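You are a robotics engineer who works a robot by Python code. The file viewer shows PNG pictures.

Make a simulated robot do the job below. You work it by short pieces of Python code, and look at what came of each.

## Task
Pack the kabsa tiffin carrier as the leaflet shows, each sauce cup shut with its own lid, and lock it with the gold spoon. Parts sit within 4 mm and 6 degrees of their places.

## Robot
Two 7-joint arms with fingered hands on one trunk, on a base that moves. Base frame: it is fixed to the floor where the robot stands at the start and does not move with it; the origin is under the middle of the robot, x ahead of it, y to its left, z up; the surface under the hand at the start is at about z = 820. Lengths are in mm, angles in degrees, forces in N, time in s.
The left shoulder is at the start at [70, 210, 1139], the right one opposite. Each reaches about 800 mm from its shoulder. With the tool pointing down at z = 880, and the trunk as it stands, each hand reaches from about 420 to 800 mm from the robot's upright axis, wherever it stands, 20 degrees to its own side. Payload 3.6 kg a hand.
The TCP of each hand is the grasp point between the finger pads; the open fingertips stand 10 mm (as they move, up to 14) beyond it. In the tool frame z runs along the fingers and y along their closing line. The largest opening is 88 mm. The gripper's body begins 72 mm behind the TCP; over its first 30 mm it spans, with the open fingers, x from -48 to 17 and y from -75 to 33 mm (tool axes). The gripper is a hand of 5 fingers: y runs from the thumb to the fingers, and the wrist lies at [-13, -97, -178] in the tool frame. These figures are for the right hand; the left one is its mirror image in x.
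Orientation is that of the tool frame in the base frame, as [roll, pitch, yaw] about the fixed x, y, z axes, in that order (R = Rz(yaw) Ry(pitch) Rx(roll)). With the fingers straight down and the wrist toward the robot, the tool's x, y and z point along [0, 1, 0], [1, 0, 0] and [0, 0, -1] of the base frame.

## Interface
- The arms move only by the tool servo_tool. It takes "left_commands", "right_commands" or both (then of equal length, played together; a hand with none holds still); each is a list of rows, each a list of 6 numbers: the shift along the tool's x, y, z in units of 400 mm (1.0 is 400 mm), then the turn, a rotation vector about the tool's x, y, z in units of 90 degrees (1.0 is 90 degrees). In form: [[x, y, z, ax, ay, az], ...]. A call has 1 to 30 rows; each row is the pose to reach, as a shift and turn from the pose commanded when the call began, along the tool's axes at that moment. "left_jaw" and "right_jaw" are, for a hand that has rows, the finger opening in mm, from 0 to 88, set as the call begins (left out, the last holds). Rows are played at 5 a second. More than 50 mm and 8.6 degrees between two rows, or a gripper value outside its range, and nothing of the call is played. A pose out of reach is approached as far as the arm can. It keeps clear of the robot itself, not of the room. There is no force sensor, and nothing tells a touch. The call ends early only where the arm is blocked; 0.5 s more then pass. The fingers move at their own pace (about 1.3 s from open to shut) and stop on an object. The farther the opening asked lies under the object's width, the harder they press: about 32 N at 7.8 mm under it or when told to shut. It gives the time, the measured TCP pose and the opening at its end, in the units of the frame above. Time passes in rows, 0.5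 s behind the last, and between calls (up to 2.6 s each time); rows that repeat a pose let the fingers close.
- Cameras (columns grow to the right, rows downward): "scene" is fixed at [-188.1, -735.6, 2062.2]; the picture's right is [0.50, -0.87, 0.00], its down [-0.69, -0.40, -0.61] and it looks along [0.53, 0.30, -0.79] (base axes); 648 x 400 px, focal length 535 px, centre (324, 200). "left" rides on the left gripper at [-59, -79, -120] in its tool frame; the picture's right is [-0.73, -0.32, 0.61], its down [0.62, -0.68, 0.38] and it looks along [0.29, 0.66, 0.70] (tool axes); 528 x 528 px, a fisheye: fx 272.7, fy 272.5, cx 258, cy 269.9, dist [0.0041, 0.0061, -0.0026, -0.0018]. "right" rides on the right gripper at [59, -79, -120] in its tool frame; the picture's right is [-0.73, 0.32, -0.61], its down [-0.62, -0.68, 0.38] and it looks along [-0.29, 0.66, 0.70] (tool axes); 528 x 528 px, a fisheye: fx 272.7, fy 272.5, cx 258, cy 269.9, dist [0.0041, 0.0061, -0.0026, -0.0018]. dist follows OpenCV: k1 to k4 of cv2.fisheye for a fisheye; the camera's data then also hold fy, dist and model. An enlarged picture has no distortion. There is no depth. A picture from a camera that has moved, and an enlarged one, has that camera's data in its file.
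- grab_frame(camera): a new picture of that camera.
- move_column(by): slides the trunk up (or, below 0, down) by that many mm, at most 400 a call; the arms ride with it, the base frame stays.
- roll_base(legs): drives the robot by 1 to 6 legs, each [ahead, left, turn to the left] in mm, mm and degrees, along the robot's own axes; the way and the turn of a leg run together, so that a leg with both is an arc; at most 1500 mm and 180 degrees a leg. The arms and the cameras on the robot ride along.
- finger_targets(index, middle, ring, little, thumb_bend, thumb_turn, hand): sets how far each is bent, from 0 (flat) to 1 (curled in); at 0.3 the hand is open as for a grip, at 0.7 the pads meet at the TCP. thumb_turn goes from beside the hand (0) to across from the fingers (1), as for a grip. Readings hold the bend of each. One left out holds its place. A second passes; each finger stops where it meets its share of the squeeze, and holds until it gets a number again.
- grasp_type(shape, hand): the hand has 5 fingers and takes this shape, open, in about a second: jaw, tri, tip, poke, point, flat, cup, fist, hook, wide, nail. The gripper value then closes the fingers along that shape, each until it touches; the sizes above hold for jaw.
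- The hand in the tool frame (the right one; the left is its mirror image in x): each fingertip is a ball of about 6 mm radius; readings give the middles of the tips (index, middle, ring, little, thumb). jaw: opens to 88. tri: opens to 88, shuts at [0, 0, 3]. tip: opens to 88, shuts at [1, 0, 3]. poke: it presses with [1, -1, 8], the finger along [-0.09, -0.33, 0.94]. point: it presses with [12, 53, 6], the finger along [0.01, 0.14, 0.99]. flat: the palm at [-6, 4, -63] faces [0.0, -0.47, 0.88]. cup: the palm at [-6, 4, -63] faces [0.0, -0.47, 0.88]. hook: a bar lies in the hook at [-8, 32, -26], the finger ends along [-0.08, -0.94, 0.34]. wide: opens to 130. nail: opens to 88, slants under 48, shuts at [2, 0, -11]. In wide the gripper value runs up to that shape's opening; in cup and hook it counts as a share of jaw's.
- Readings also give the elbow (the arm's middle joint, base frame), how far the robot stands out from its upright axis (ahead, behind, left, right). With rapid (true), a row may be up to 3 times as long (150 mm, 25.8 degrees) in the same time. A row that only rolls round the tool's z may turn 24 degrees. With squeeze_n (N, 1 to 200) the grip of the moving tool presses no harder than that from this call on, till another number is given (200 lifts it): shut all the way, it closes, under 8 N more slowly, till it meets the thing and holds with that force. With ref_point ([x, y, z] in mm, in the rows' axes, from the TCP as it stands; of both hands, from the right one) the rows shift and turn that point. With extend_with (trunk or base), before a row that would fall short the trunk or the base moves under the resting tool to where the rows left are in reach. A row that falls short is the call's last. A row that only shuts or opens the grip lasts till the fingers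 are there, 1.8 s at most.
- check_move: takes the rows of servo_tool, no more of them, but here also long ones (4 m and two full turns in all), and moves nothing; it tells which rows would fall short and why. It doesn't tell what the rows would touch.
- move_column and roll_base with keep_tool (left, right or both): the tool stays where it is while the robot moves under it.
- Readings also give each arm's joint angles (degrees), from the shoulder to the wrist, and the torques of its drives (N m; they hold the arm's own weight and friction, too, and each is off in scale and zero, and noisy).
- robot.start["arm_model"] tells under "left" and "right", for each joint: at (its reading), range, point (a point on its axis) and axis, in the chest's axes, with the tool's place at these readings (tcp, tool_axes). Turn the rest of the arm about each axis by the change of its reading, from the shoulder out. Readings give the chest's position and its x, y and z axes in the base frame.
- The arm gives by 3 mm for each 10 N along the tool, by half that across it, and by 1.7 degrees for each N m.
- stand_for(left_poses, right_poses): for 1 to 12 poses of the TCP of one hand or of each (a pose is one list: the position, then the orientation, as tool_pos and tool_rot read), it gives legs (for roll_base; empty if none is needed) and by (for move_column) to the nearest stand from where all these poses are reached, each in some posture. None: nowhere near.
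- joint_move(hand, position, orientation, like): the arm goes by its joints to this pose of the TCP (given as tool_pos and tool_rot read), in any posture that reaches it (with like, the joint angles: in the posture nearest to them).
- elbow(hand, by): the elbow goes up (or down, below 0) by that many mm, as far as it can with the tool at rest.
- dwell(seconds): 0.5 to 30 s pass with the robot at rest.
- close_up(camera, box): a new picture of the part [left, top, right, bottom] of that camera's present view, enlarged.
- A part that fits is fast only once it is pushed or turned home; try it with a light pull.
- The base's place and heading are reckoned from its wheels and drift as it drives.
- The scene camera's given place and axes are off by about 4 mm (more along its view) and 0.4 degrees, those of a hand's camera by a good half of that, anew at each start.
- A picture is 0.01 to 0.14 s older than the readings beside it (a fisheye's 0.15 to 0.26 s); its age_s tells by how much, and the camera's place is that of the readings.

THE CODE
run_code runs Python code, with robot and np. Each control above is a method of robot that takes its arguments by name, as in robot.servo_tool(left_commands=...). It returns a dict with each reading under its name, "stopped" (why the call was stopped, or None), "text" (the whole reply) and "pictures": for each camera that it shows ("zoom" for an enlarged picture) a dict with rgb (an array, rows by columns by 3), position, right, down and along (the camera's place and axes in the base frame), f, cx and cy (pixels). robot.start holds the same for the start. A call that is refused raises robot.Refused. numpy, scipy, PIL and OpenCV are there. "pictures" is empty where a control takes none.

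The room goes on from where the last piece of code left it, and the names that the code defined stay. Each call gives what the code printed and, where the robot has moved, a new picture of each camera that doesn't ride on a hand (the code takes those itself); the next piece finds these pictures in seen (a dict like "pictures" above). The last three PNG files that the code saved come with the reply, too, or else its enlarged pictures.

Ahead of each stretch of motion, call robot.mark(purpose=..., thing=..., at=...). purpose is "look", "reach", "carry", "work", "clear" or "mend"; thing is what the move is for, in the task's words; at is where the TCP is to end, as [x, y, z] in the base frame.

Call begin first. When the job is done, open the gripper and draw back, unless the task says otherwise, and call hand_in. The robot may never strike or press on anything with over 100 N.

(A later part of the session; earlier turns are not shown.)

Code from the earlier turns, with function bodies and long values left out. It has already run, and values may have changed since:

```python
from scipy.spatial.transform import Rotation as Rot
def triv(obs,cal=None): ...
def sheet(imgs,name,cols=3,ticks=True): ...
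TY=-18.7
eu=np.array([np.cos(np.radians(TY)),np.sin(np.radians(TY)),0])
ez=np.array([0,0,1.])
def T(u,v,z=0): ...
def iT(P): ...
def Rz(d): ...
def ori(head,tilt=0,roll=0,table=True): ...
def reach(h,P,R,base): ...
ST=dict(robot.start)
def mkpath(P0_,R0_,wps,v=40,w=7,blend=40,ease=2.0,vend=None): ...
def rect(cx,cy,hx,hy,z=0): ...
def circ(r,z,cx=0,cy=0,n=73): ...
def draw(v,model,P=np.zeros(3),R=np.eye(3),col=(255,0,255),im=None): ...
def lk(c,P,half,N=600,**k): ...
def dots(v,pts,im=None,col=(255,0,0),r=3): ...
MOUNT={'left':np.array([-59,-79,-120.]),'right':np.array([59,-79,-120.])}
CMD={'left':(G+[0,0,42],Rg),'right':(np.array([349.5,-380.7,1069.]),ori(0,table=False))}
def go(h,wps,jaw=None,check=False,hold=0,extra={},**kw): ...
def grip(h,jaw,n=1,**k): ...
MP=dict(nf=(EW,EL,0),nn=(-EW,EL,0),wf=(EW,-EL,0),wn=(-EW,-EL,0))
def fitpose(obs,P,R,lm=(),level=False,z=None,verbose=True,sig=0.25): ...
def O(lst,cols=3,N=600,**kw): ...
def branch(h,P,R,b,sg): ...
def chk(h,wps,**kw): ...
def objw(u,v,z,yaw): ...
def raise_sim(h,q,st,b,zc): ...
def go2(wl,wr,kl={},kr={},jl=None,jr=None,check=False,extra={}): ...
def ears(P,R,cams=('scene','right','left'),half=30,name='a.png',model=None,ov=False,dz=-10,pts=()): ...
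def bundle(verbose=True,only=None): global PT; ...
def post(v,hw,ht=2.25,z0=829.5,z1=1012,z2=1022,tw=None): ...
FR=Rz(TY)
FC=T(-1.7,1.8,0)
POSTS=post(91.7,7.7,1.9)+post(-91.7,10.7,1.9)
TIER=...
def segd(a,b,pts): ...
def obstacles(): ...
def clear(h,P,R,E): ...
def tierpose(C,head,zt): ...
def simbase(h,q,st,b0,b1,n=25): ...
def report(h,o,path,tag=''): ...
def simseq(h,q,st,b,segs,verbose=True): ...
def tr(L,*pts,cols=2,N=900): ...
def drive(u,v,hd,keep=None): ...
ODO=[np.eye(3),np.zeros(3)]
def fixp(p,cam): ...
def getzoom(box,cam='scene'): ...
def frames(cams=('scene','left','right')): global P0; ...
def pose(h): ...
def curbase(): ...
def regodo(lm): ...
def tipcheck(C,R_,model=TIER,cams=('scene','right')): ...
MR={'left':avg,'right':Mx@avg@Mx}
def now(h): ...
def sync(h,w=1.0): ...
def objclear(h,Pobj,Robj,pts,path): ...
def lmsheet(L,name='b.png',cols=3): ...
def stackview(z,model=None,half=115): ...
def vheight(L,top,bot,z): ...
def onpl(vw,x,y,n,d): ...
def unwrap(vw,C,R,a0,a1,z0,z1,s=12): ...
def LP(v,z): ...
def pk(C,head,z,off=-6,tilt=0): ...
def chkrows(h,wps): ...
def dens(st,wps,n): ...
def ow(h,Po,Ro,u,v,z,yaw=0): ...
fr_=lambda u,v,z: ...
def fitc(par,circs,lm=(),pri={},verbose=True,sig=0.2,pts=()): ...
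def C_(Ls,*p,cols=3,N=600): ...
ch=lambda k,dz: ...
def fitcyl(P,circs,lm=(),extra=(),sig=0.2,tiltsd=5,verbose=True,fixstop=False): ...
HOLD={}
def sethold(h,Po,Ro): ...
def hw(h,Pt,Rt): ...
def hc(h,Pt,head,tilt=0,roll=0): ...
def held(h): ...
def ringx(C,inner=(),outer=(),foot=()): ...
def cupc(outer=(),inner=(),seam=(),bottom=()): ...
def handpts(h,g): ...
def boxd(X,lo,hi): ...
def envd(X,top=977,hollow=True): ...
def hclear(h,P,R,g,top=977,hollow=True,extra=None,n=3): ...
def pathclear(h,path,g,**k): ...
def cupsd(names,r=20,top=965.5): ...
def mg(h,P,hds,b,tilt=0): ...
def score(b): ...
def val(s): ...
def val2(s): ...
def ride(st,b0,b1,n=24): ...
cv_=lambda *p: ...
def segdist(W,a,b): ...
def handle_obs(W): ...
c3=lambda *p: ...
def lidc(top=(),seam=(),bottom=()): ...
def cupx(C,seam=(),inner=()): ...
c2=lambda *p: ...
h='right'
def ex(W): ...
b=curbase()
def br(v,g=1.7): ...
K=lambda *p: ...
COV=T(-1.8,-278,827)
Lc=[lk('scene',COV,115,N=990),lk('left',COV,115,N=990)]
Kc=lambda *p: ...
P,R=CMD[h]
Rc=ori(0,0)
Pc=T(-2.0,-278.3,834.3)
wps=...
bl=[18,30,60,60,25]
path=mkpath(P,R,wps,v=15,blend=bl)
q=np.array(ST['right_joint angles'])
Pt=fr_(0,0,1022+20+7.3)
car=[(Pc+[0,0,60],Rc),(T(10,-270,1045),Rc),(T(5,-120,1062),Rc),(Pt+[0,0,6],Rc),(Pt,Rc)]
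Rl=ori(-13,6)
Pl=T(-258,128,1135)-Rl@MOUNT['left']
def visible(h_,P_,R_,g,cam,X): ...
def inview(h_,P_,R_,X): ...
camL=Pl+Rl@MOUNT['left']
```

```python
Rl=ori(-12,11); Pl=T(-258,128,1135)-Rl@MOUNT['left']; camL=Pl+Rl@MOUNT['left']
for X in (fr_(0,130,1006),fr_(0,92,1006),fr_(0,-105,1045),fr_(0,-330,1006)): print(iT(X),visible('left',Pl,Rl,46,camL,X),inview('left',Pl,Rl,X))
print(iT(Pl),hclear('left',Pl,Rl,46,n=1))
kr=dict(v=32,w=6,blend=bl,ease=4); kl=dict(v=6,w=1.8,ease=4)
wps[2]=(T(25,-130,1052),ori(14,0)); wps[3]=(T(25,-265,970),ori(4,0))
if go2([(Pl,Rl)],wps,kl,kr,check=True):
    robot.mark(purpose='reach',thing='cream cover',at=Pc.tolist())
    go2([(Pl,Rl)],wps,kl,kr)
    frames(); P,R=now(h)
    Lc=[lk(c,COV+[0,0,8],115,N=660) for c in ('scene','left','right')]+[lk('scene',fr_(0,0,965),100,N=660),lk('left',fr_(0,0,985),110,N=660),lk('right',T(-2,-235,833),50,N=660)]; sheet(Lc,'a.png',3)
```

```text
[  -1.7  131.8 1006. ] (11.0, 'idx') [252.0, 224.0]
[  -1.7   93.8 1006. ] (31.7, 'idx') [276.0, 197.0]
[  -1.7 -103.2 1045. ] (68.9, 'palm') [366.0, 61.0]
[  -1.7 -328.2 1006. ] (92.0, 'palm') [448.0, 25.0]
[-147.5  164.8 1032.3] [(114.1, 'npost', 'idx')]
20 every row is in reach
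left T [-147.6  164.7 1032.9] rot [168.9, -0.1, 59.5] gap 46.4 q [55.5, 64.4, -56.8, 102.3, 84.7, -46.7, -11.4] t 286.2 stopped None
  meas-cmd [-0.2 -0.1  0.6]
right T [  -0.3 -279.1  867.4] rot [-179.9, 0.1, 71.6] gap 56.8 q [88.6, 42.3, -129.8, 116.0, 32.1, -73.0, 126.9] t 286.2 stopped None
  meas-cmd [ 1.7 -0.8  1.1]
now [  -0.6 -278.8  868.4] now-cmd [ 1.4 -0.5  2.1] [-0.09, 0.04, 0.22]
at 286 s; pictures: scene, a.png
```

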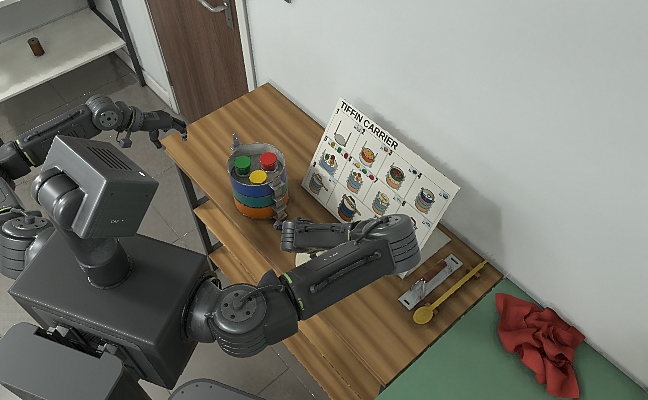

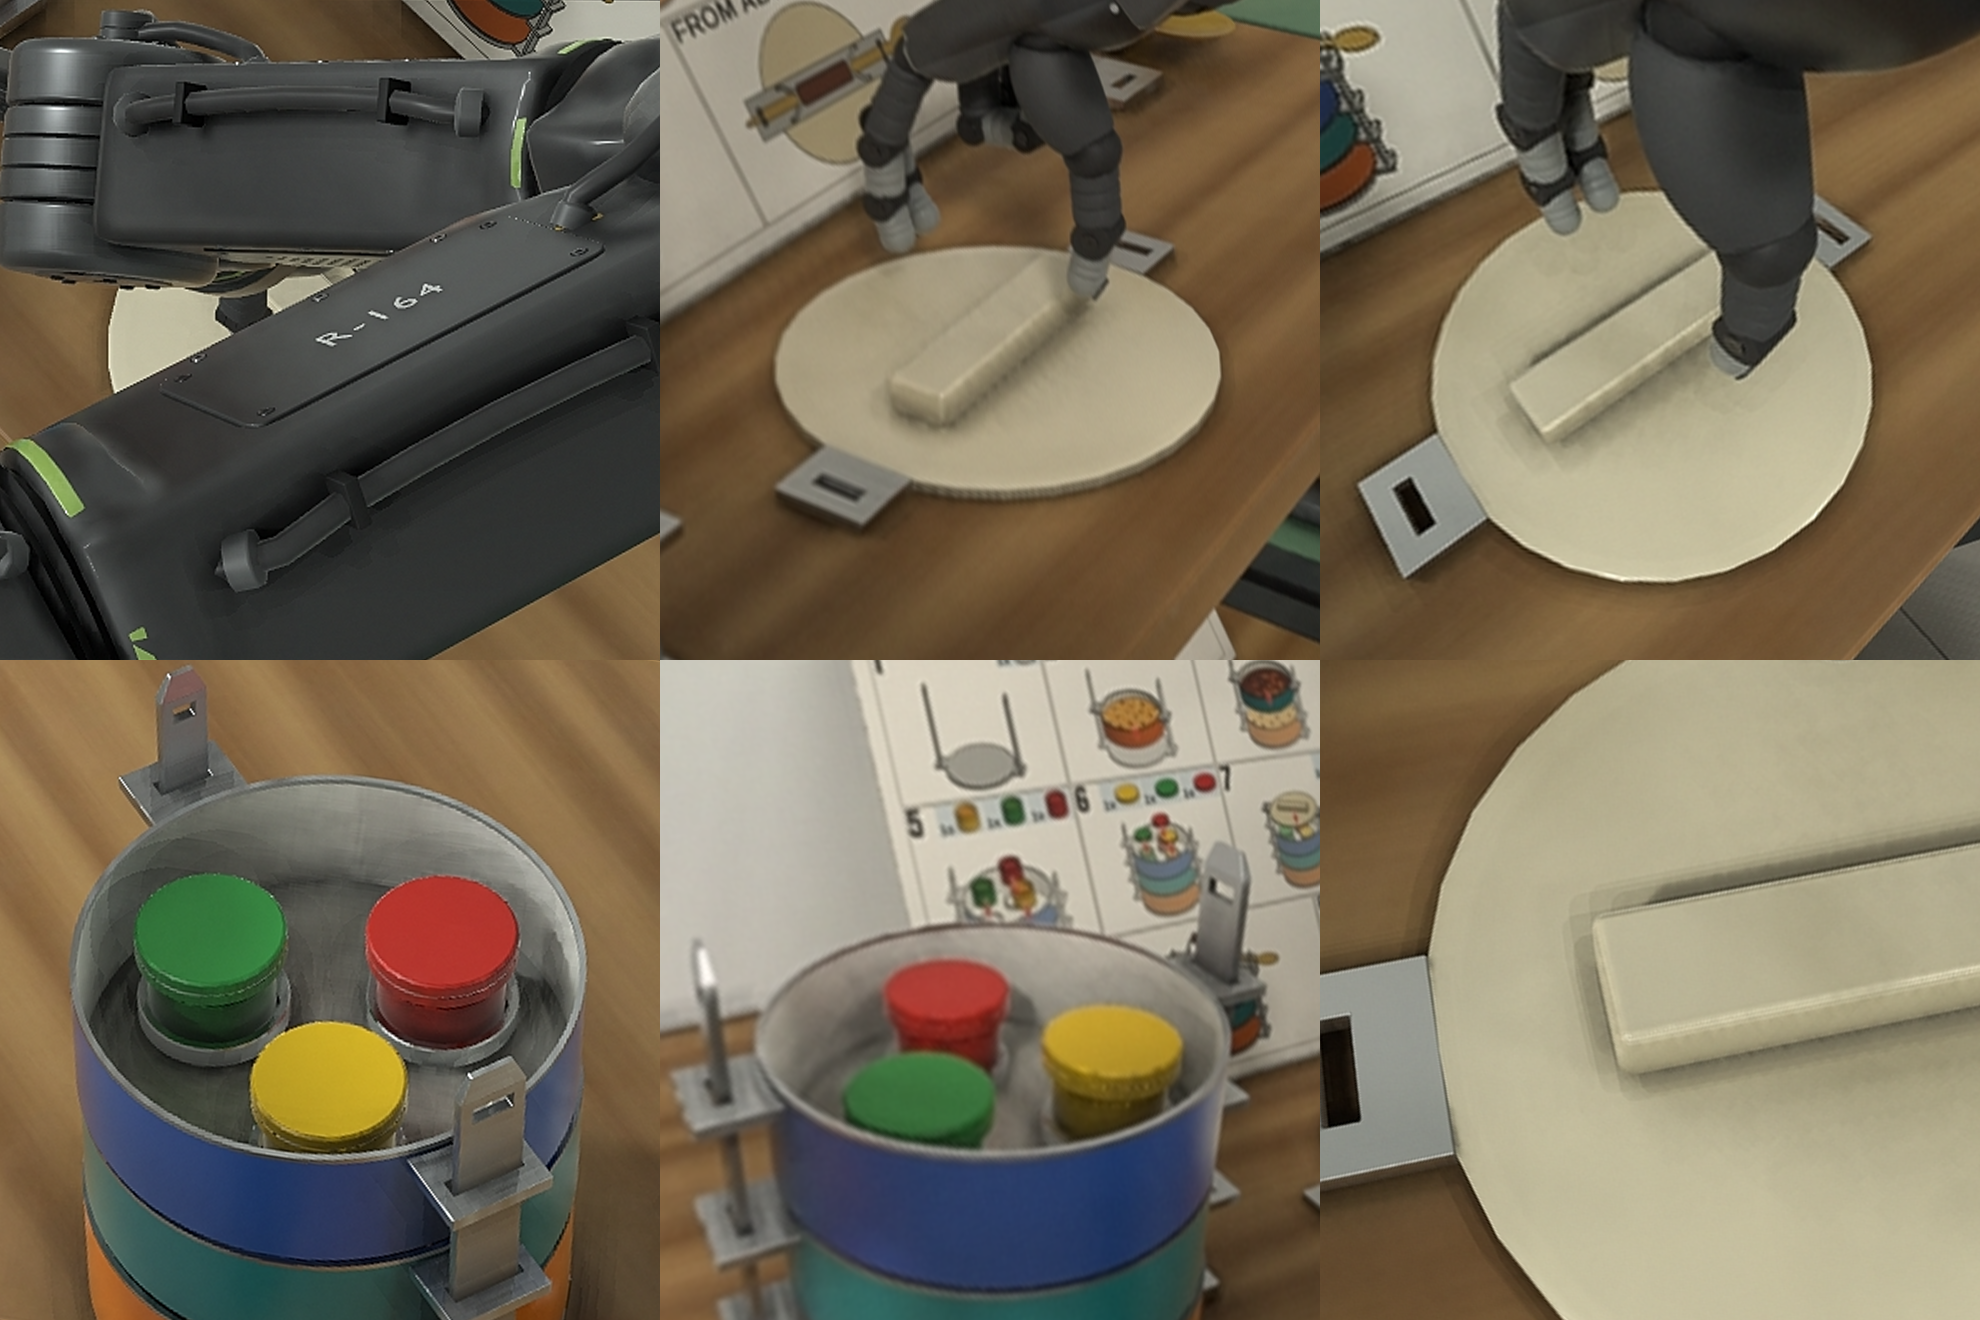

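```python
print('elbow',iT(ODO[0]@np.array(ST['right_elbow'])+ODO[1]))
Kc=lambda *p: C_(Lc,*p,N=660)
pc_,rc_=fitpose(O(Lc,N=660,nf=[(1358,483),(776,486)],nn=[(1404,577),(862,519)],wn=[(1872,237),(1174,243)]),COV,Rz(TY),level=True,z=827.0)
for nm,a_,b_ in (('bar nn',(1626,1041),(941,394)),('bar nf',(1593,917),(891,377))):
    X,r=triv(Kc(a_,b_)); print(nm,iT(X),r,np.round((X-pc_)@rc_,1))
for nm,a_ in (('nn top',(1626,1041)),('nf top',(1593,917)),('near top',(1975,970)),('far top',(1975,842))):
    print(nm,[np.round((onpl(*Kc(a_)[0],ez,z)-pc_)@rc_,1).tolist() for z in (839.3,841)])
print('foot',[np.round((onpl(*Kc(a_)[0],ez,827)-pc_)@rc_,1).tolist() for a_ in ((1634,1073),(1975,1007))])
print(np.round((pc_-P)@R,1))
```

```text
elbow [ -44.4 -519.5 1222.2]
pose [  -2.9 -278.6  827. ] roll,pitch,yaw [0.0, 0.0, 0.0] sd [0.73, 0.7, 50.0, 50.0, 50.0, 0.1] 
 res [-0.0, -0.1, -0.3, -0.6, 0.1, 0.1, 0.2, 0.5, -0.1, -0.0, 0.0, 0.1] [('left', [-0.6, 0.08, 0.22, 0.03, -0.1, 0.02]), ('right', [-0.03, 0.71, 0.21, 0.0, -0.01, -0.05])]
bar nn [ -12.7 -229.7  839.8] [0.26, 0.26] [-9.8 48.9 12.8]
bar nf [   7.3 -229.1  839.9] [0.35, 0.35] [10.3 49.5 12.9]
nn top [[-9.8, 48.8, 12.3], [-10.6, 49.0, 14.0]]
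nf top [[11.0, 49.6, 12.3], [10.0, 49.7, 14.0]]
near top [[-9.5, -3.3, 12.3], [-10.2, -2.6, 14.0]]
far top [[11.7, -10.7, 12.3], [10.7, -9.9, 14.0]]
foot [[-10.0, 47.9, 0.0], [-10.3, -6.3, 0.0]]
[ 0.3 -2.3 41.4]
at 286 s; pictures: none, as the robot has not moved
```

```python
sync(h,0.5)
Pc=pc_+0.6*eu; Pc[2]=834.0
go(h,[(Pc+[0,0,14],Rc),(Pc,Rc)],jaw=34,v=7,blend=8,ease=1.5,hold=1)
frames(); P,R=now(h); tp=np.array(ST['right_fingertips'])[[0,1,4]]@R.T+P; print(iT(tp))
Lq=[lk(c,Pc,45,N=660) for c in ('left','right')]; sheet([dots(v,tp,draw(v,[rect(0.2,0,10.2,49.3,12.8),rect(0.2,0,10.2,49.3,0)],pc_,rc_)) for v in Lq],'a.png',2)
```

```text
now [  -0.6 -278.8  868.4] now-cmd [ 1.4 -0.5  2.1] [-0.09, 0.04, 0.22]
right T [  -3.7 -279.4  835.1] rot [179.9, 0.1, 71.5] gap 35.1 q [84.1, 39.9, -130.8, 111.8, 28.6, -71.3, 129.7] t 287.9 stopped None
  meas-cmd [-1.4 -0.8  1.1] [-0.1, -0.1, 0.14]
now [  -4.1 -278.6  834.6] now-cmd [-1.8 -0.   0.6] [-0.06, 0.08, 0.19]
[[  19.1 -271.4  831. ]
 [  19.1 -286.1  831.1]
 [ -27.7 -279.2  832. ]]
at 288 s; pictures: scene, a.png
```

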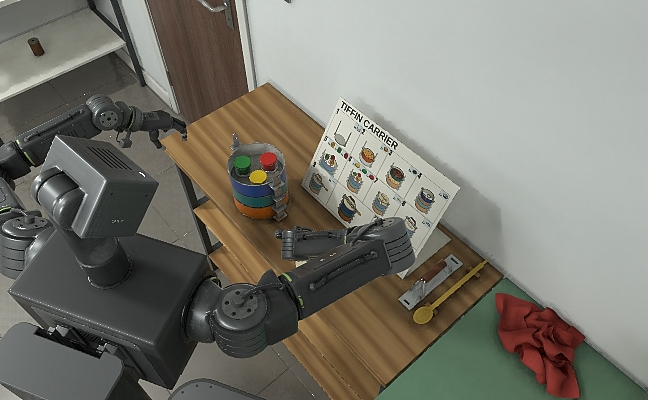

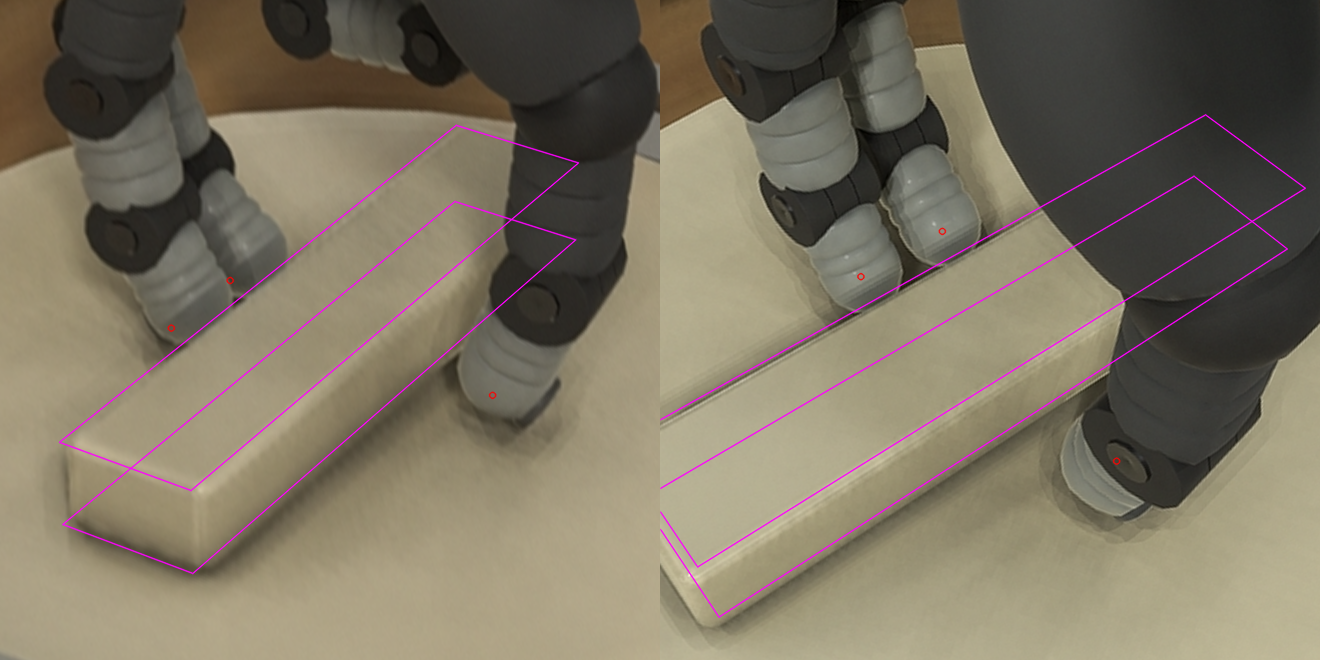

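```python
grip(h,0,n=1,squeeze_n=22)
robot.mark(purpose='carry',thing='cream cover',at=fr_(0,0,988).tolist())
P,R=CMD[h]; go(h,[(P+[0,0,30],R)],v=9,ease=1.5,hold=1); print(ST['right_fingertips'])
frames(); P,R=now(h)
Lq=ears(P-[0,0,7],Rz(TY),cams=('scene','right','left'),half=32,dz=0)
sheet([lk(c,P,45,N=660) for c in ('left','right')],'b.png',2)
```

```text
right T [  -3.6 -278.8  835.2] rot [179.8, -0.1, 71.6] gap 15.9 q [84.1, 39.9, -130.8, 111.8, 28.4, -71.3, 129.8] t 289.8 stopped None
[[7.3, 13.3, 3.0], [-8.1, 14.3, 2.6], [-21.0, -6.1, -51.0], [-30.0, -6.4, -55.2], [1.0, -15.2, 2.3]]
right T [  -3.8 -277.2  864.8] rot [-179.9, 0.0, 71.6] gap 15.4 q [88.1, 41.7, -130.2, 115.8, 31.6, -73.1, 127.8] t 291.3 stopped None
  meas-cmd [-1.5  1.4  0.8] [-0.0, 0.1, 0.24]
[[7.3, 13.3, 3.0], [-8.1, 14.3, 2.6], [-21.2, -5.3, -54.3], [-30.4, -6.0, -57.5], [1.0, -15.2, 2.3]]
now [  -3.6 -277.4  863.6] now-cmd [-1.3  1.2 -0.4] [-0.08, 0.05, 0.2]
at 291 s; pictures: scene, a.png, b.png
```

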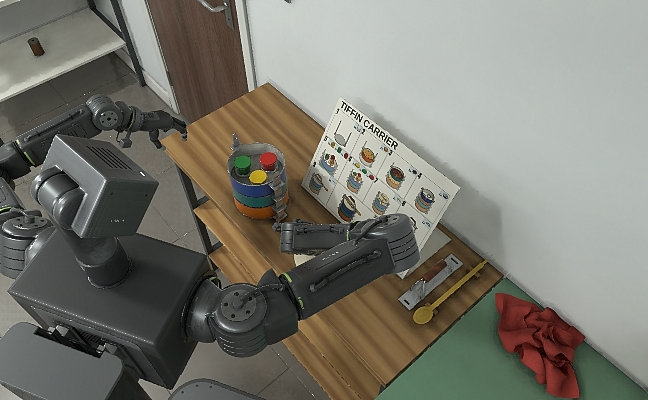

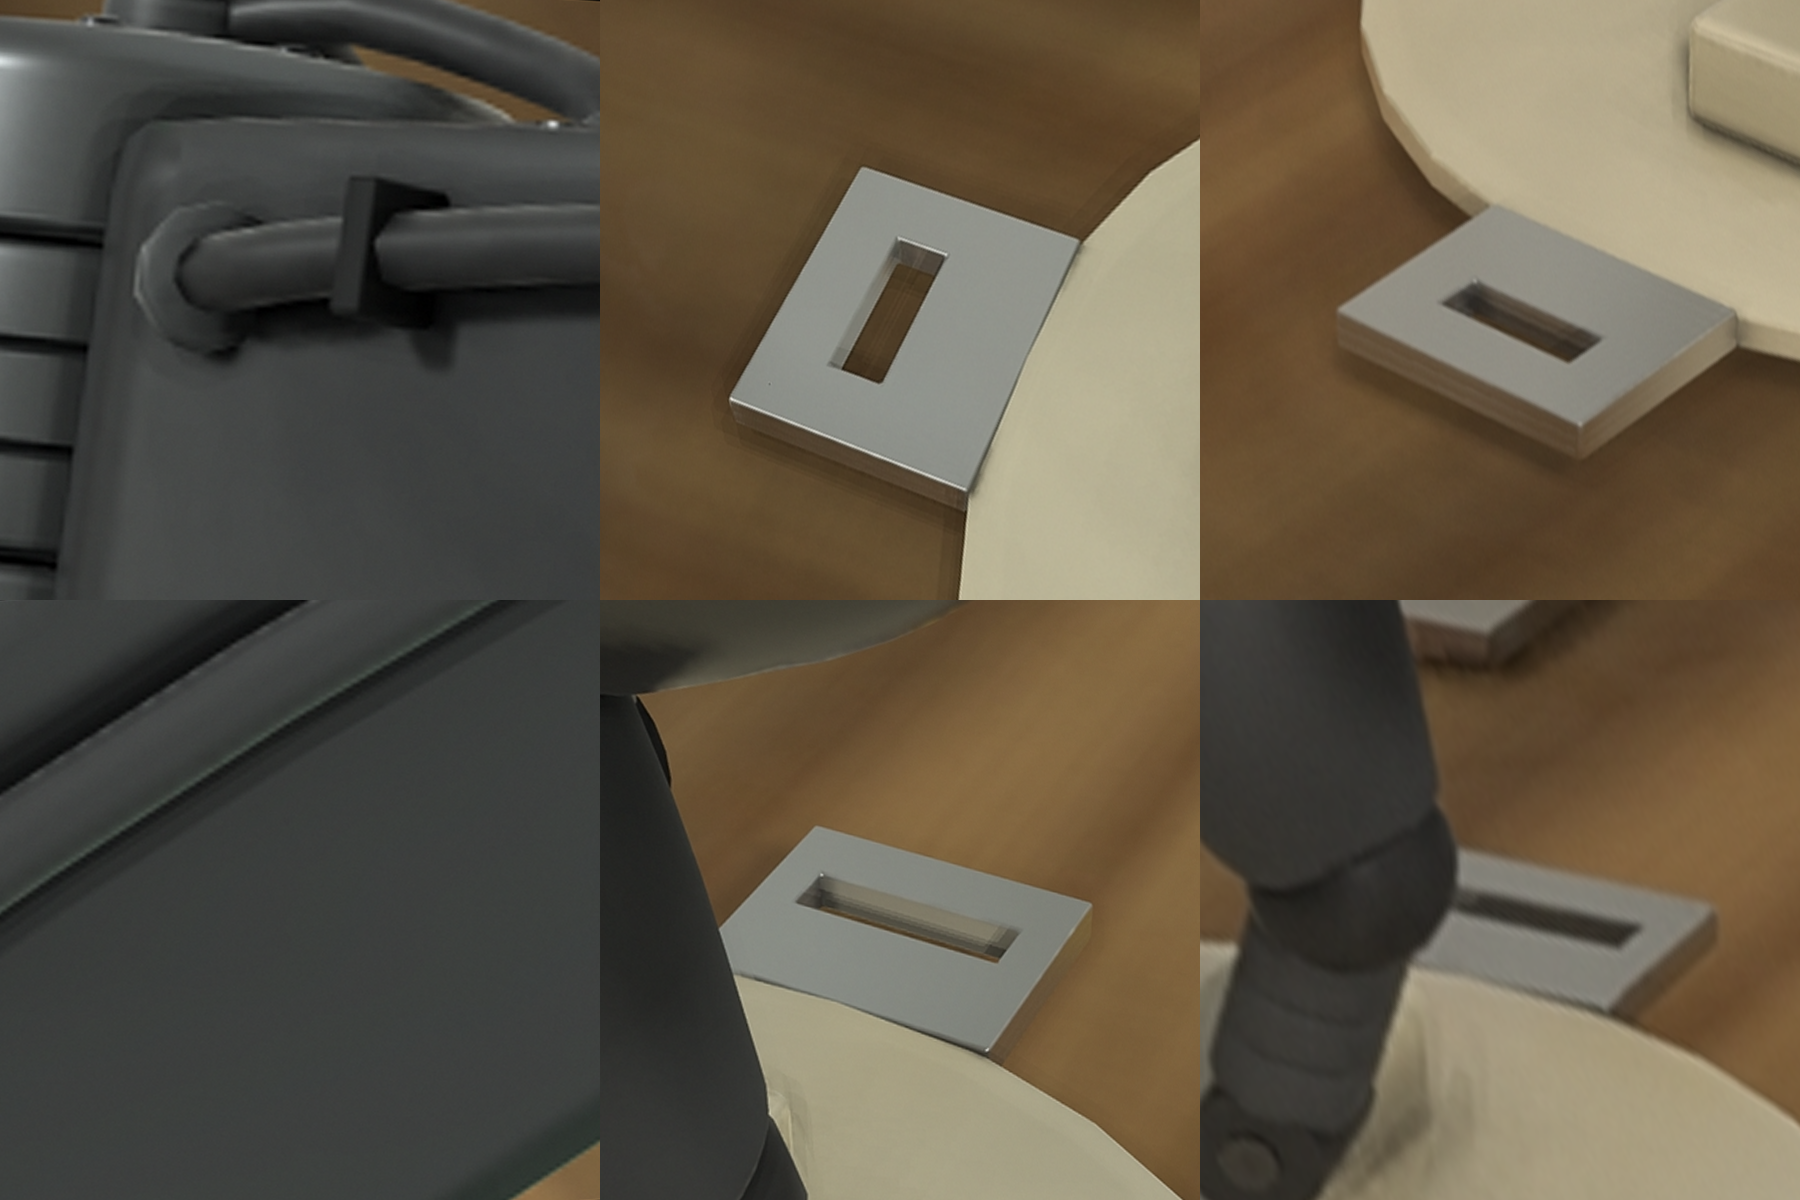

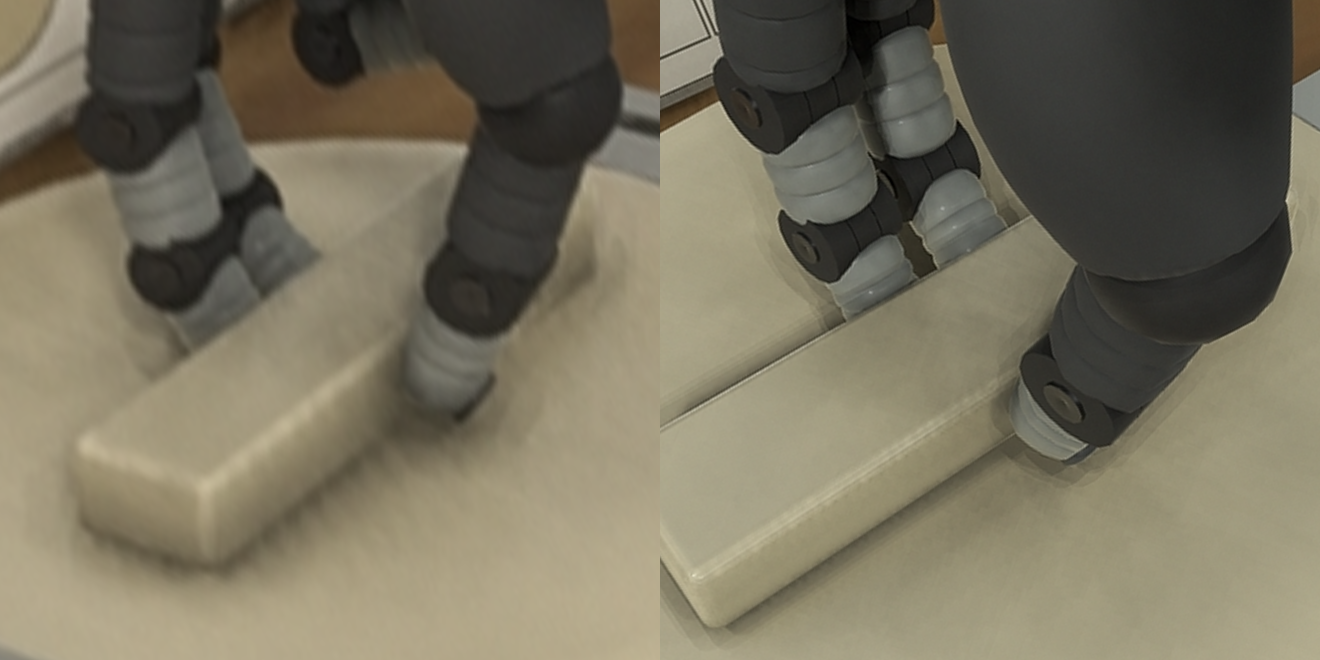

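```python
MP.update(nfi=[16.9,76.3,0],nni=[-16.9,76.3,0],wni=[-16.9,-76.3,0],wfi=[16.9,-76.3,0],
  s_nfo=[9,94.7,0],s_nfi=[9,88.7,0],s_nno=[-9,94.7,0],s_nni=[-9,88.7,0],s_wfo=[12,-94.7,0],s_wfi=[12,-88.7,0],s_wno=[-12,-94.7,0],s_wni=[-12,-88.7,0])
pc_,rc_=fitpose(O(Lq,nf=[(863,167),(1338,309)],nn=[(730,400),(1580,425)],wf=[(817,826)],wn=[(1091,904),(1714,906)],
 s_nfo=[(897,238)],s_nfi=[(948,254)],s_nno=[(828,364)],s_nni=[(882,383)],s_wfo=[(822,873)],s_wfi=[(794,902)],s_wno=[(1021,929)],s_wni=[(999,962)]),P-[0,0,7],Rz(TY))
print(np.round((pc_-P)@R,1))
sethold(h,pc_,rc_)
P,R=CMD[h]; Pt,Rt=hw(h,fr_(0,0,1046),FR)
car=[(P+[0,0,60]+4*eu,R),(T(18,-268,1052),Rt),(T(12,-130,1066),Rt),(Pt+[0,0,8],Rt),(Pt,Rt)]; bl=[30,45,60,8]
path=mkpath(P,R,car,v=12,blend=bl)
cov=np.r_[circ(79,-4,n=48),rect(0,90,17,13,-4),rect(0,-90,17,13,-4),np.c_[np.linspace(-17,17,8),np.full(8,102.5),np.full(8,-4)]]
p,r=HOLD[h]; pts=np.concatenate([iT((cov@r.T+p)@R_.T+P_) for P_,R_ in path]); print({k:round(float(v.min()),1) for k,v in envd(pts).items()})
print(chk(h,car,v=30,blend=bl))
```

```text
pose [  -5.3 -276.8  855.4] roll,pitch,yaw [-0.22, 0.95, -0.25] sd [0.71, 0.75, 0.73, 0.21, 0.36, 0.12] 
 res [0.0, -0.2, -0.3, 0.1, -0.1, -0.0, 0.1, -0.1, -0.2, -0.0, 0.2, -0.2, 0.1, 0.0, 0.1, -0.0, -0.0, 0.1, 0.2, 0.1, -0.0, 0.2, -0.1, -0.0, 0.0, 0.0, 0.1, 0.1, -0.1, 0.0] [('left', [-0.73, 0.01, 0.35, -0.01, -0.08, -0.02]), ('right', [0.05, 0.81, -0.02, -0.01, 0.0, -0.04])]
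[ 0.6 -1.6  8.2]
in tool [ 1.8 -2.9  8.6] axis [ 0.  0. -1.]
{'tier': 65.0, 'ears': 67.5, 'npost': 21.9, 'wpost': 22.8, 'leaf': 47.2, 'wall': 242.3}
every row is in reach
at 291 s; pictures: scene
```

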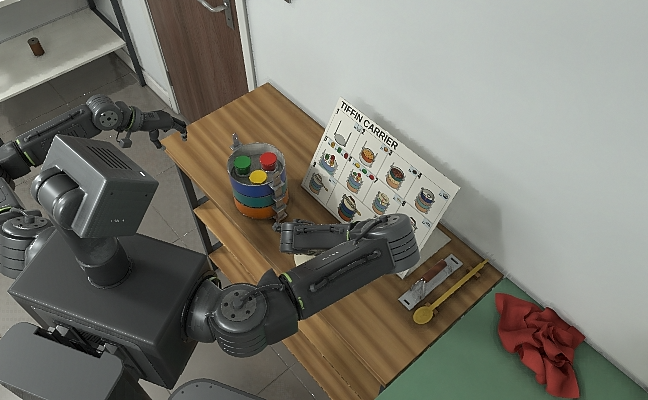

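```python
go(h,car,v=28,w=5,blend=bl,ease=4,hold=1)
frames(); P,R=now(h); pc_,rc_=held(h)
Lq=ears(pc_,rc_,cams=('scene','right','left'),half=34,dz=-12)
```

```text
right T [   0.3    1.3 1054.9] rot [179.2, -0.3, 71.5] gap 15.4 q [106.1, -1.5, -116.7, 72.0, 76.0, -77.3, 106.0] t 296.3 stopped None
  meas-cmd [-0.9  1.3  0.3] [0.08, 0.15, -0.1]
now [   0.1    1.5 1054.5] now-cmd [-1.   1.6 -0.1] [0.12, 0.11, -0.11]
at 296 s; pictures: scene, a.png
```

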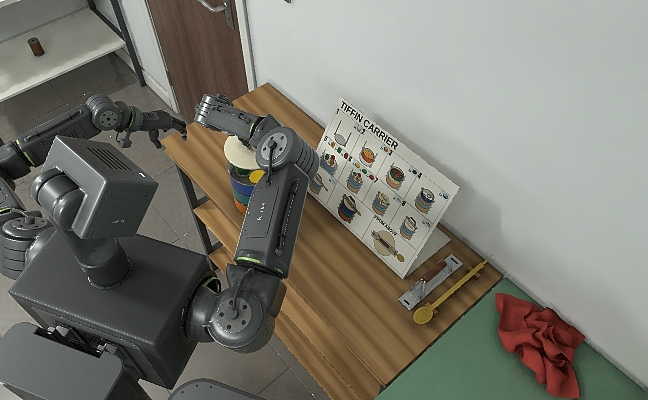

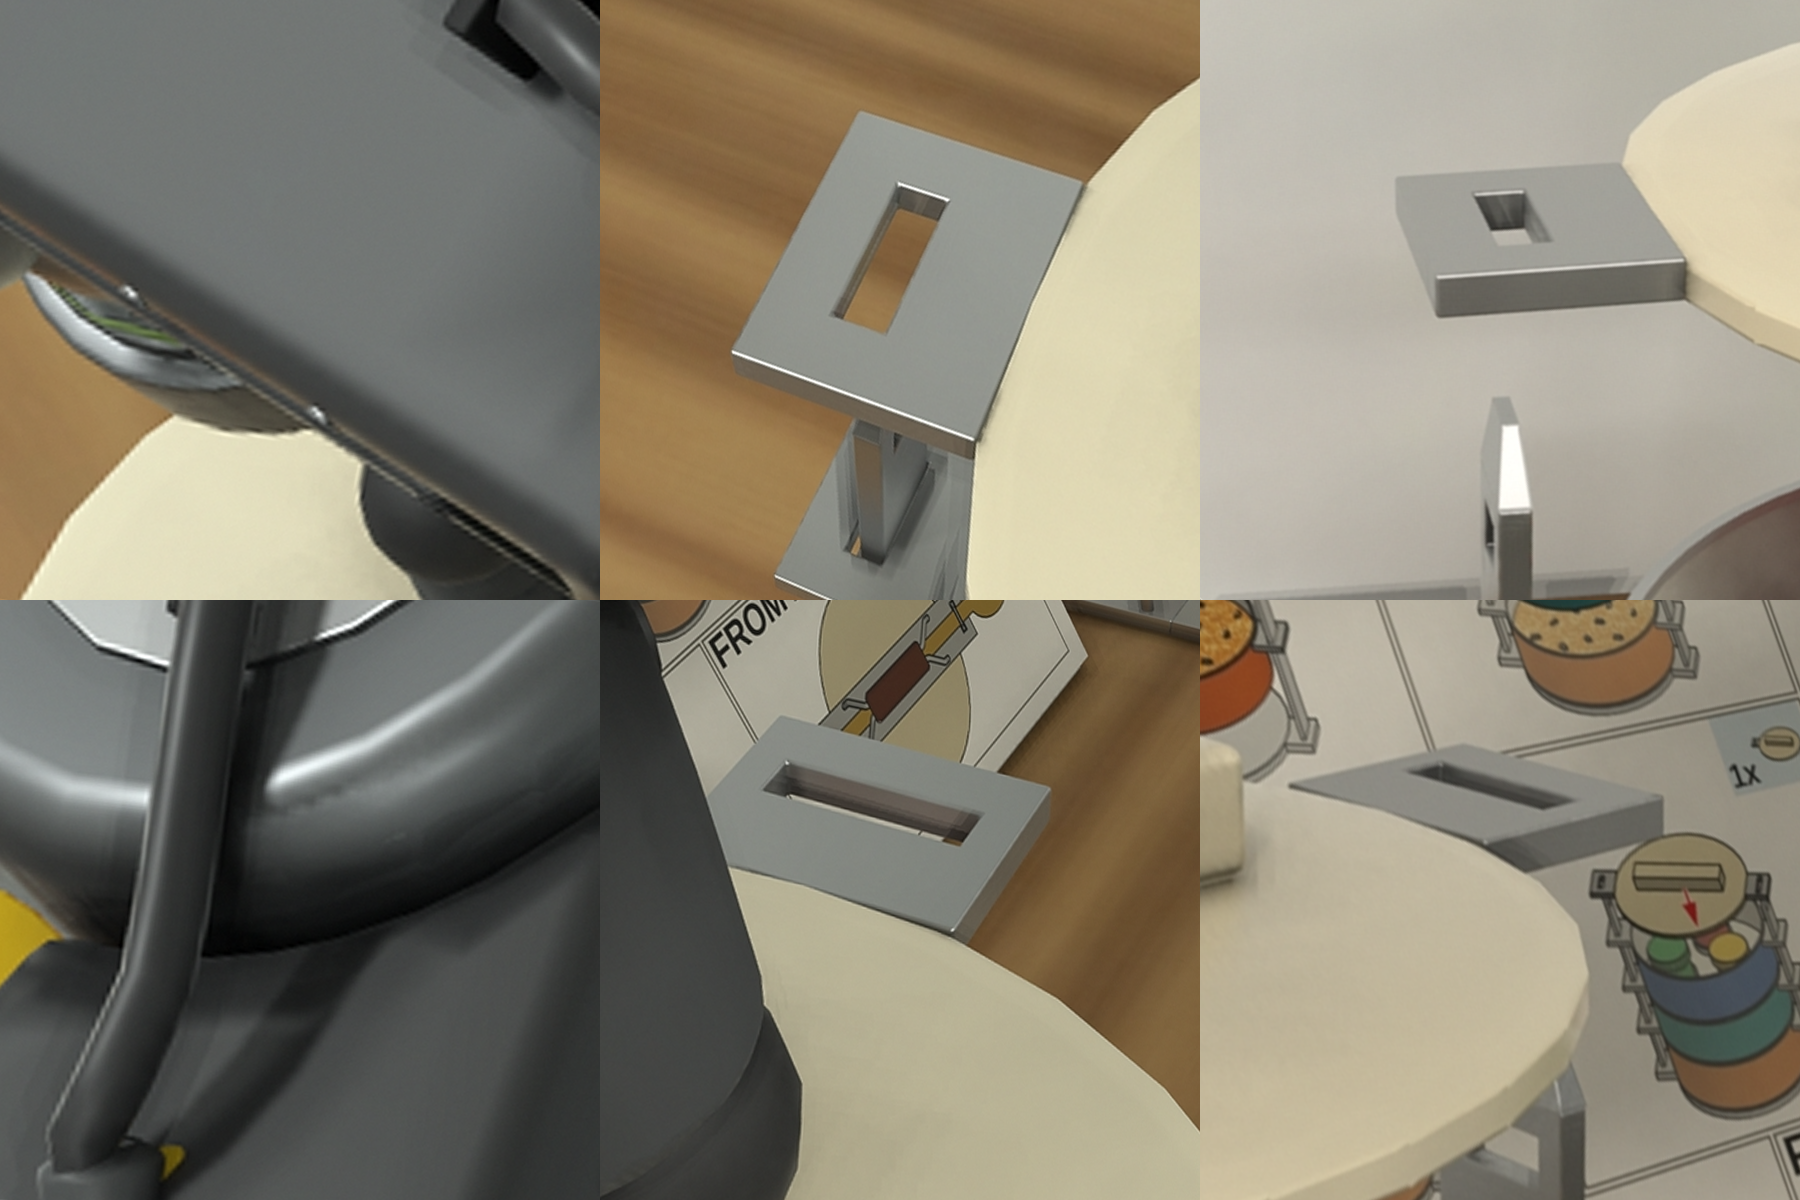

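```python
PT.update(nb_no=fr_(-7.7,93.6,1013.2),nb_ni=fr_(-7.7,89.8,1013.2),wb_no=fr_(-10.7,-93.6,1013.2),wb_ni=fr_(-10.7,-89.8,1013.2))
pc_,rc_=fitpose(O(Lq,nf=[(860,112),(1395,178)],nn=[(732,351),(1436,277)],wf=[(780,715),(1465,743)],wn=[(1050,789),(1663,796)],
 s_nfo=[(897,183),(1473,193)],s_nfi=[(950,200),(1526,191)],s_nno=[(831,316)],s_nni=[(888,335),(1554,240)],s_wfo=[(787,761),(1443,762)],s_wfi=[(763,792),(1406,771)],s_wno=[(982,813),(1577,799)],s_wni=[(961,846)]),pc_,rc_,
 lm=O(Lq,nt_far=[(1501,397)],nt_near=[(1510,427)],nb_no=[(1499,513),(853,433)],nb_ni=[(1532,511),(878,440)],wb_no=[(1585,1110)],wb_ni=[(1562,1114)]))
print('off',np.round((pc_-FC)@FR,1),'n',np.round((pc_+91.7*rc_[:,1]-fr_(0,91.7,0))@FR,1),'w',np.round((pc_-91.7*rc_[:,1]-fr_(0,-91.7,0))@FR,1),'in tool',np.round((pc_-P)@R,1))
sheet([draw(v,POSTS,FC,FR,col=(0,255,255),im=draw(v,TIER[:4],pc_,rc_)) for i,v in enumerate(Lq) if i%3],'a.png',2)
```

```text
pose [  -0.3    1.3 1047. ] roll,pitch,yaw [-0.68, 0.43, 1.51] sd [0.19, 0.15, 0.16, 0.12, 0.27, 0.1] 
 res [0.1, -0.2, 0.2, -0.1, -0.1, 0.1, 0.2, -0.1, -0.0, 0.1, -0.1, 0.1, 0.2, -0.2, 0.2, -0.1, 0.1, 0.1, -0.0, 0.1, -0.1, 0.0, -0.1, -0.0, 0.1, -0.1, -0.3, -0.1, -0.0, 0.2, -0.1, 0.0, -0.1, 0.0, -0.2, -0.2, -0.4, 0.0, 0.1, 0.2, 0.7, 0.1, -0.1, 0.0, -0.1, 0.2, 0.1, -0.2, -0.0, -0.2, -0.0, -0.1, -0.0, -0.2, 0.3, 0.5, -0.1, -0.2, -0.3, 0.2] [('left', [-0.79, -1.16, 0.76, 0.02, -0.12, -0.05]), ('right', [1.18, 0.0, 0.26, 0.01, 0.06, -0.09])]
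off [   1.4   -0.5 1047. ] n [  -1.    -0.6 1045.9] w [   3.8   -0.5 1048.1] in tool [-0.3 -0.6  7.5]
at 296 s; pictures: a.png
```

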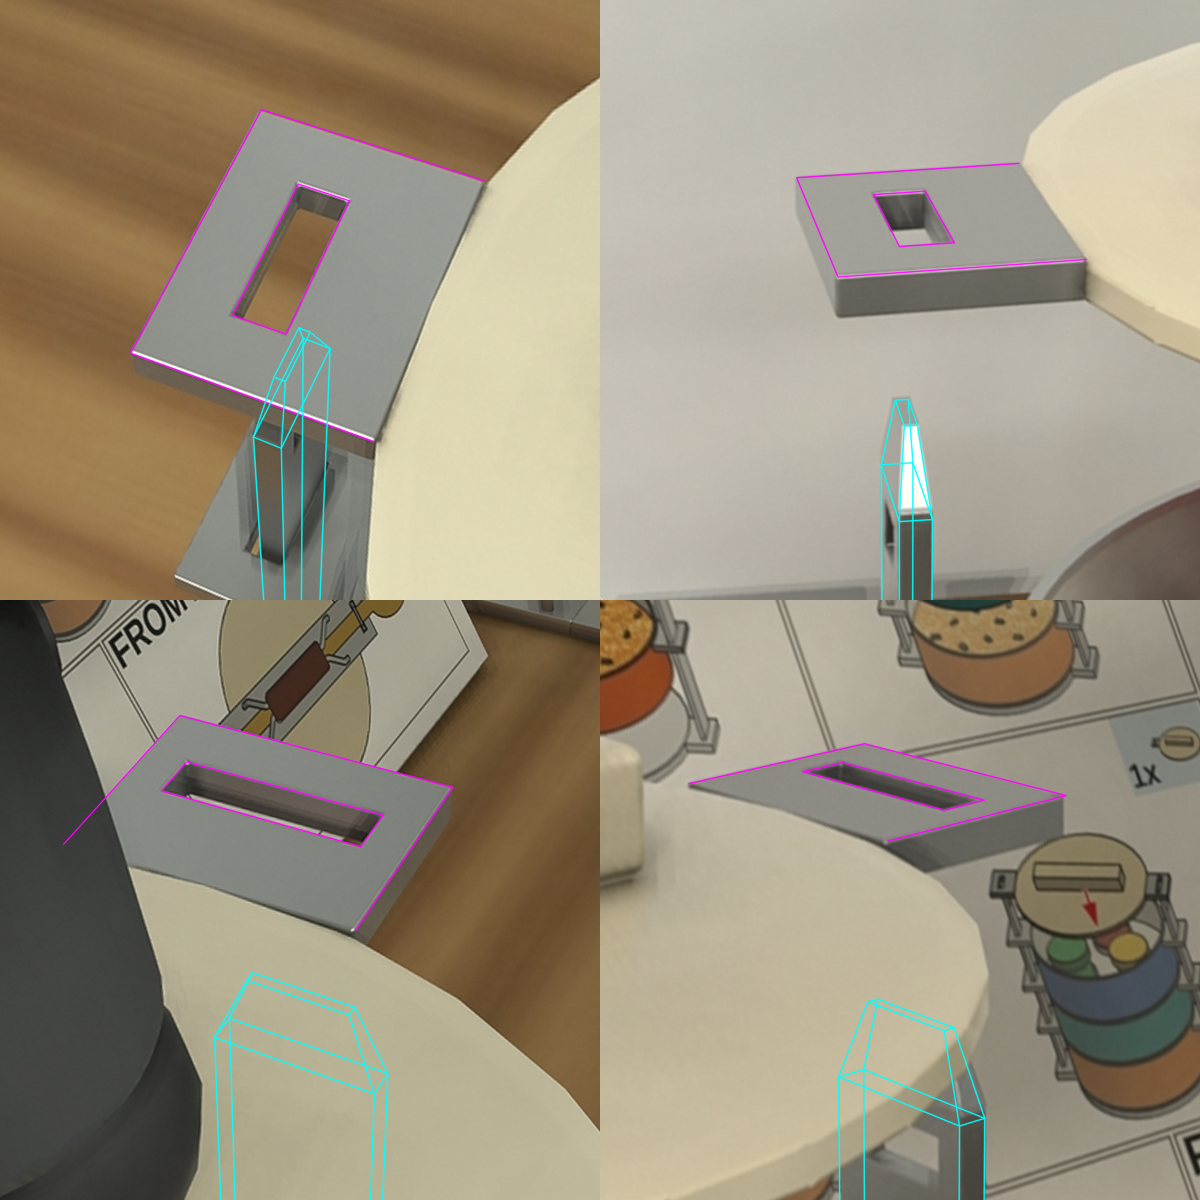

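```python
print(ST['right_fingertips'])
sethold(h,pc_,rc_); Pt,Rt=hw(h,fr_(0,0,1030),FR)
go(h,[(Pt,Rt)],v=4,w=1,ease=1.5,hold=1)
frames(); P,R=now(h); pc_,rc_=held(h)
Lq=ears(pc_,rc_,cams=('right','left'),half=28,dz=-8); print(ST['right_fingertips'])
```

```text
[[7.2, 12.8, 2.5], [-8.1, 14.3, 2.6], [-20.8, -3.9, -55.2], [-31.0, -5.0, -58.6], [-0.5, -14.5, 2.2]]
in tool [ 1.3 -1.6  7.6] axis [ 0.  0. -1.]
right T [   0.2    2.1 1037.7] rot [178.7, -0.6, 70.3] gap 15.1 q [102.7, -1.7, -115.9, 71.7, 72.4, -78.2, 108.7] t 298.1 stopped None
  meas-cmd [0.6 1.8 0.1] [-0.31, 0.06, 0.21]
now [  -2.4    1.7 1037.1] now-cmd [-2.   1.4 -0.5] [-0.23, -0.04, 0.1]
[[7.2, 12.8, 2.5], [-7.9, 13.3, 2.6], [-20.8, -3.9, -55.2], [-31.0, -5.0, -58.6], [0.8, -15.2, 2.1]]
at 298 s; pictures: scene, a.png
```

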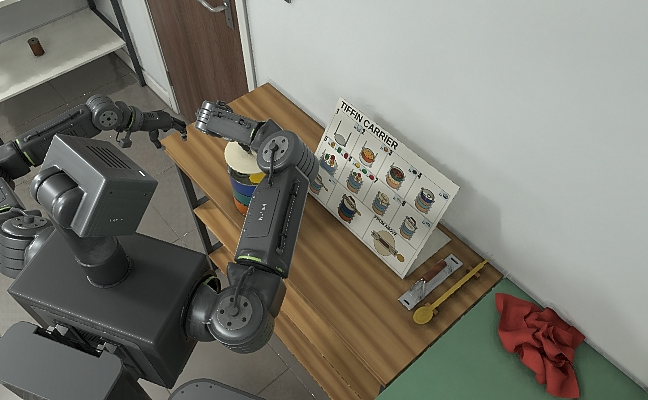

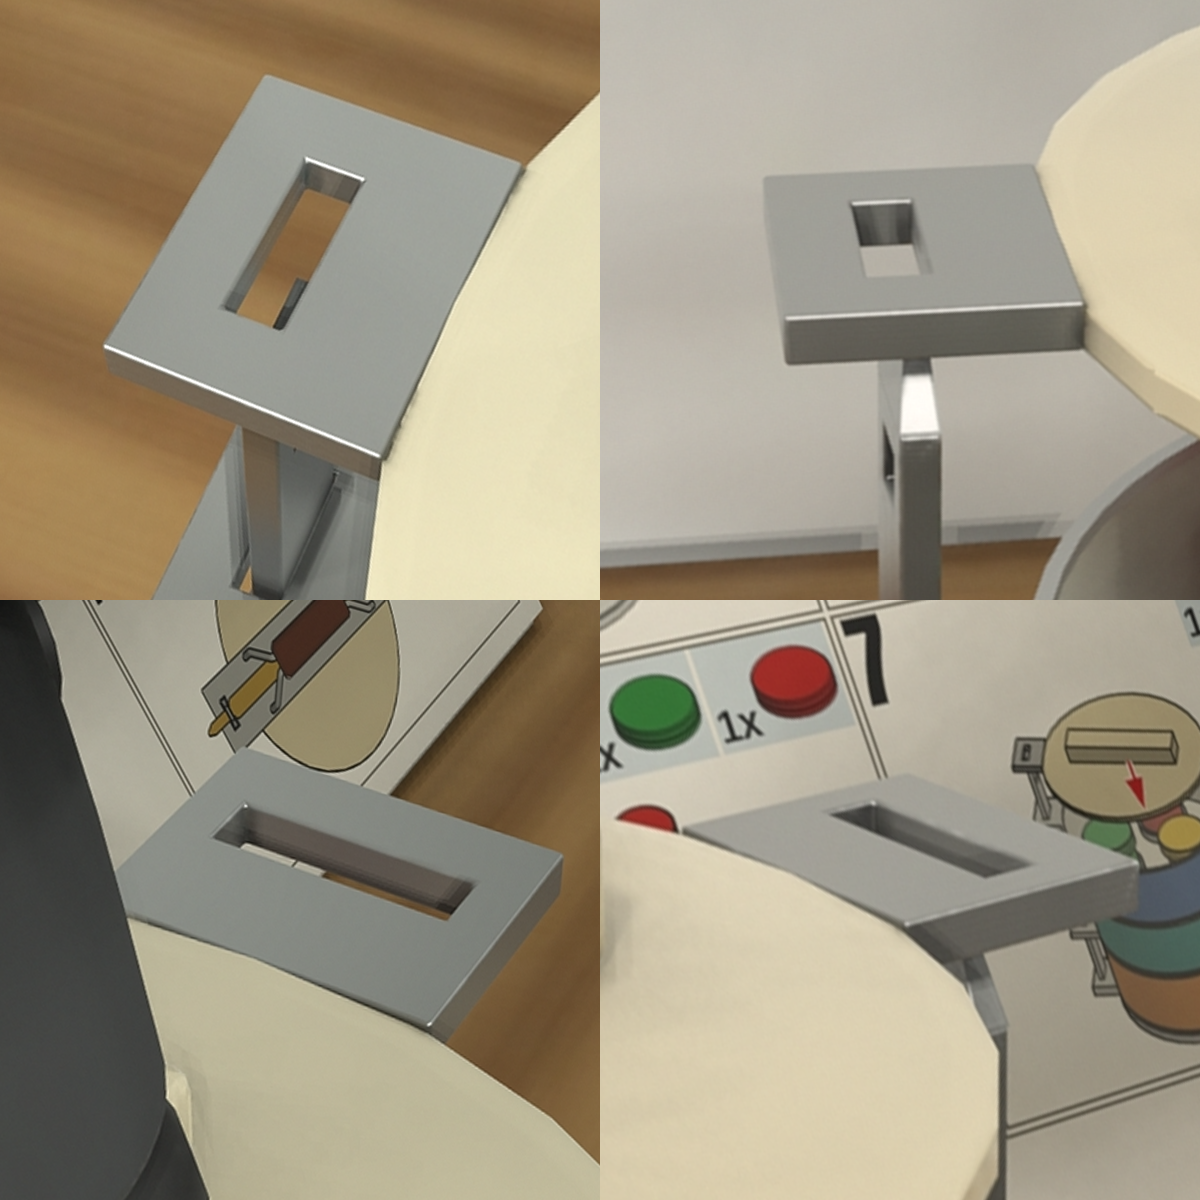

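```python
PT.update(nt_fo=fr_(4,92.7,1022),nt_fi=fr_(4,90.7,1022),wt_no=fr_(-6.8,-92.7,1022))
pc_,rc_=fitpose(O(Lq,cols=2,nf=[(266,75),(763,177)],nn=[(104,346),(785,319)],wf=[(243,747),(908,773)],wn=[(563,856),(1138,864)],
 s_nfo=[(305,158),(850,203)],s_nfi=[(366,180),(913,201)],s_nno=[(220,307),(864,277)],s_nni=[(285,330),(934,274)],s_wfo=[(245,804),(874,802)],s_wfi=[(212,839),(831,813)],s_wno=[(476,882),(1033,867)],s_wni=[(455,915),(985,878)]),pc_,rc_,
 lm=O(Lq,cols=2,nt_fo=[(296,279)],nt_near=[(917,376)],nb_no=[(901,437)],nb_ni=[(941,435)],wb_no=[(1007,1028)]))
def offs(): print('off',np.round((pc_-FC)@FR,1),'n',np.round((pc_+91.7*rc_[:,1]-fr_(0,91.7,0))@FR,1),'w',np.round((pc_-91.7*rc_[:,1]-fr_(0,-91.7,0))@FR,1),'in tool',np.round((pc_-P)@R,1))
offs()
sheet([draw(v,POSTS,FC,FR,col=(0,255,255),im=draw(v,TIER[:4],pc_,rc_)) for i,v in enumerate(Lq)],'a.png',2)
```

```text
pose [  -2.     3.1 1030.3] roll,pitch,yaw [-0.44, -0.51, -2.29] sd [0.25, 0.18, 0.2, 0.13, 0.26, 0.11] 
 res [0.1, -0.3, 0.1, 0.0, -0.2, -0.0, 0.2, -0.0, -0.1, -0.0, -0.1, 0.1, 0.2, -0.3, 0.2, -0.2, 0.1, -0.0, -0.0, 0.1, -0.2, -0.1, -0.1, -0.0, 0.1, -0.0, 0.3, 0.1, -0.2, 0.1, -0.1, 0.1, 0.1, -0.0, 0.1, -0.0, 0.0, -0.1, -0.7, 0.1, 0.3, 0.1, 0.5, -0.1, -0.6, 0.4, 0.1, 0.1, 0.4, 0.3, -0.2, -3.0, -0.0, 1.1, 0.1, 1.0, -0.3, 0.4] [('left', [-1.34, -1.56, 0.3, 0.01, -0.2, 0.13]), ('right', [1.15, -1.13, 0.35, 0.04, 0.07, 0.04])]
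off [  -0.3    1.3 1030.3] n [   3.4    1.3 1029.6] w [  -4.     1.4 1031. ] in tool [1.3 0.1 6.8]
at 298 s; pictures: a.png
```

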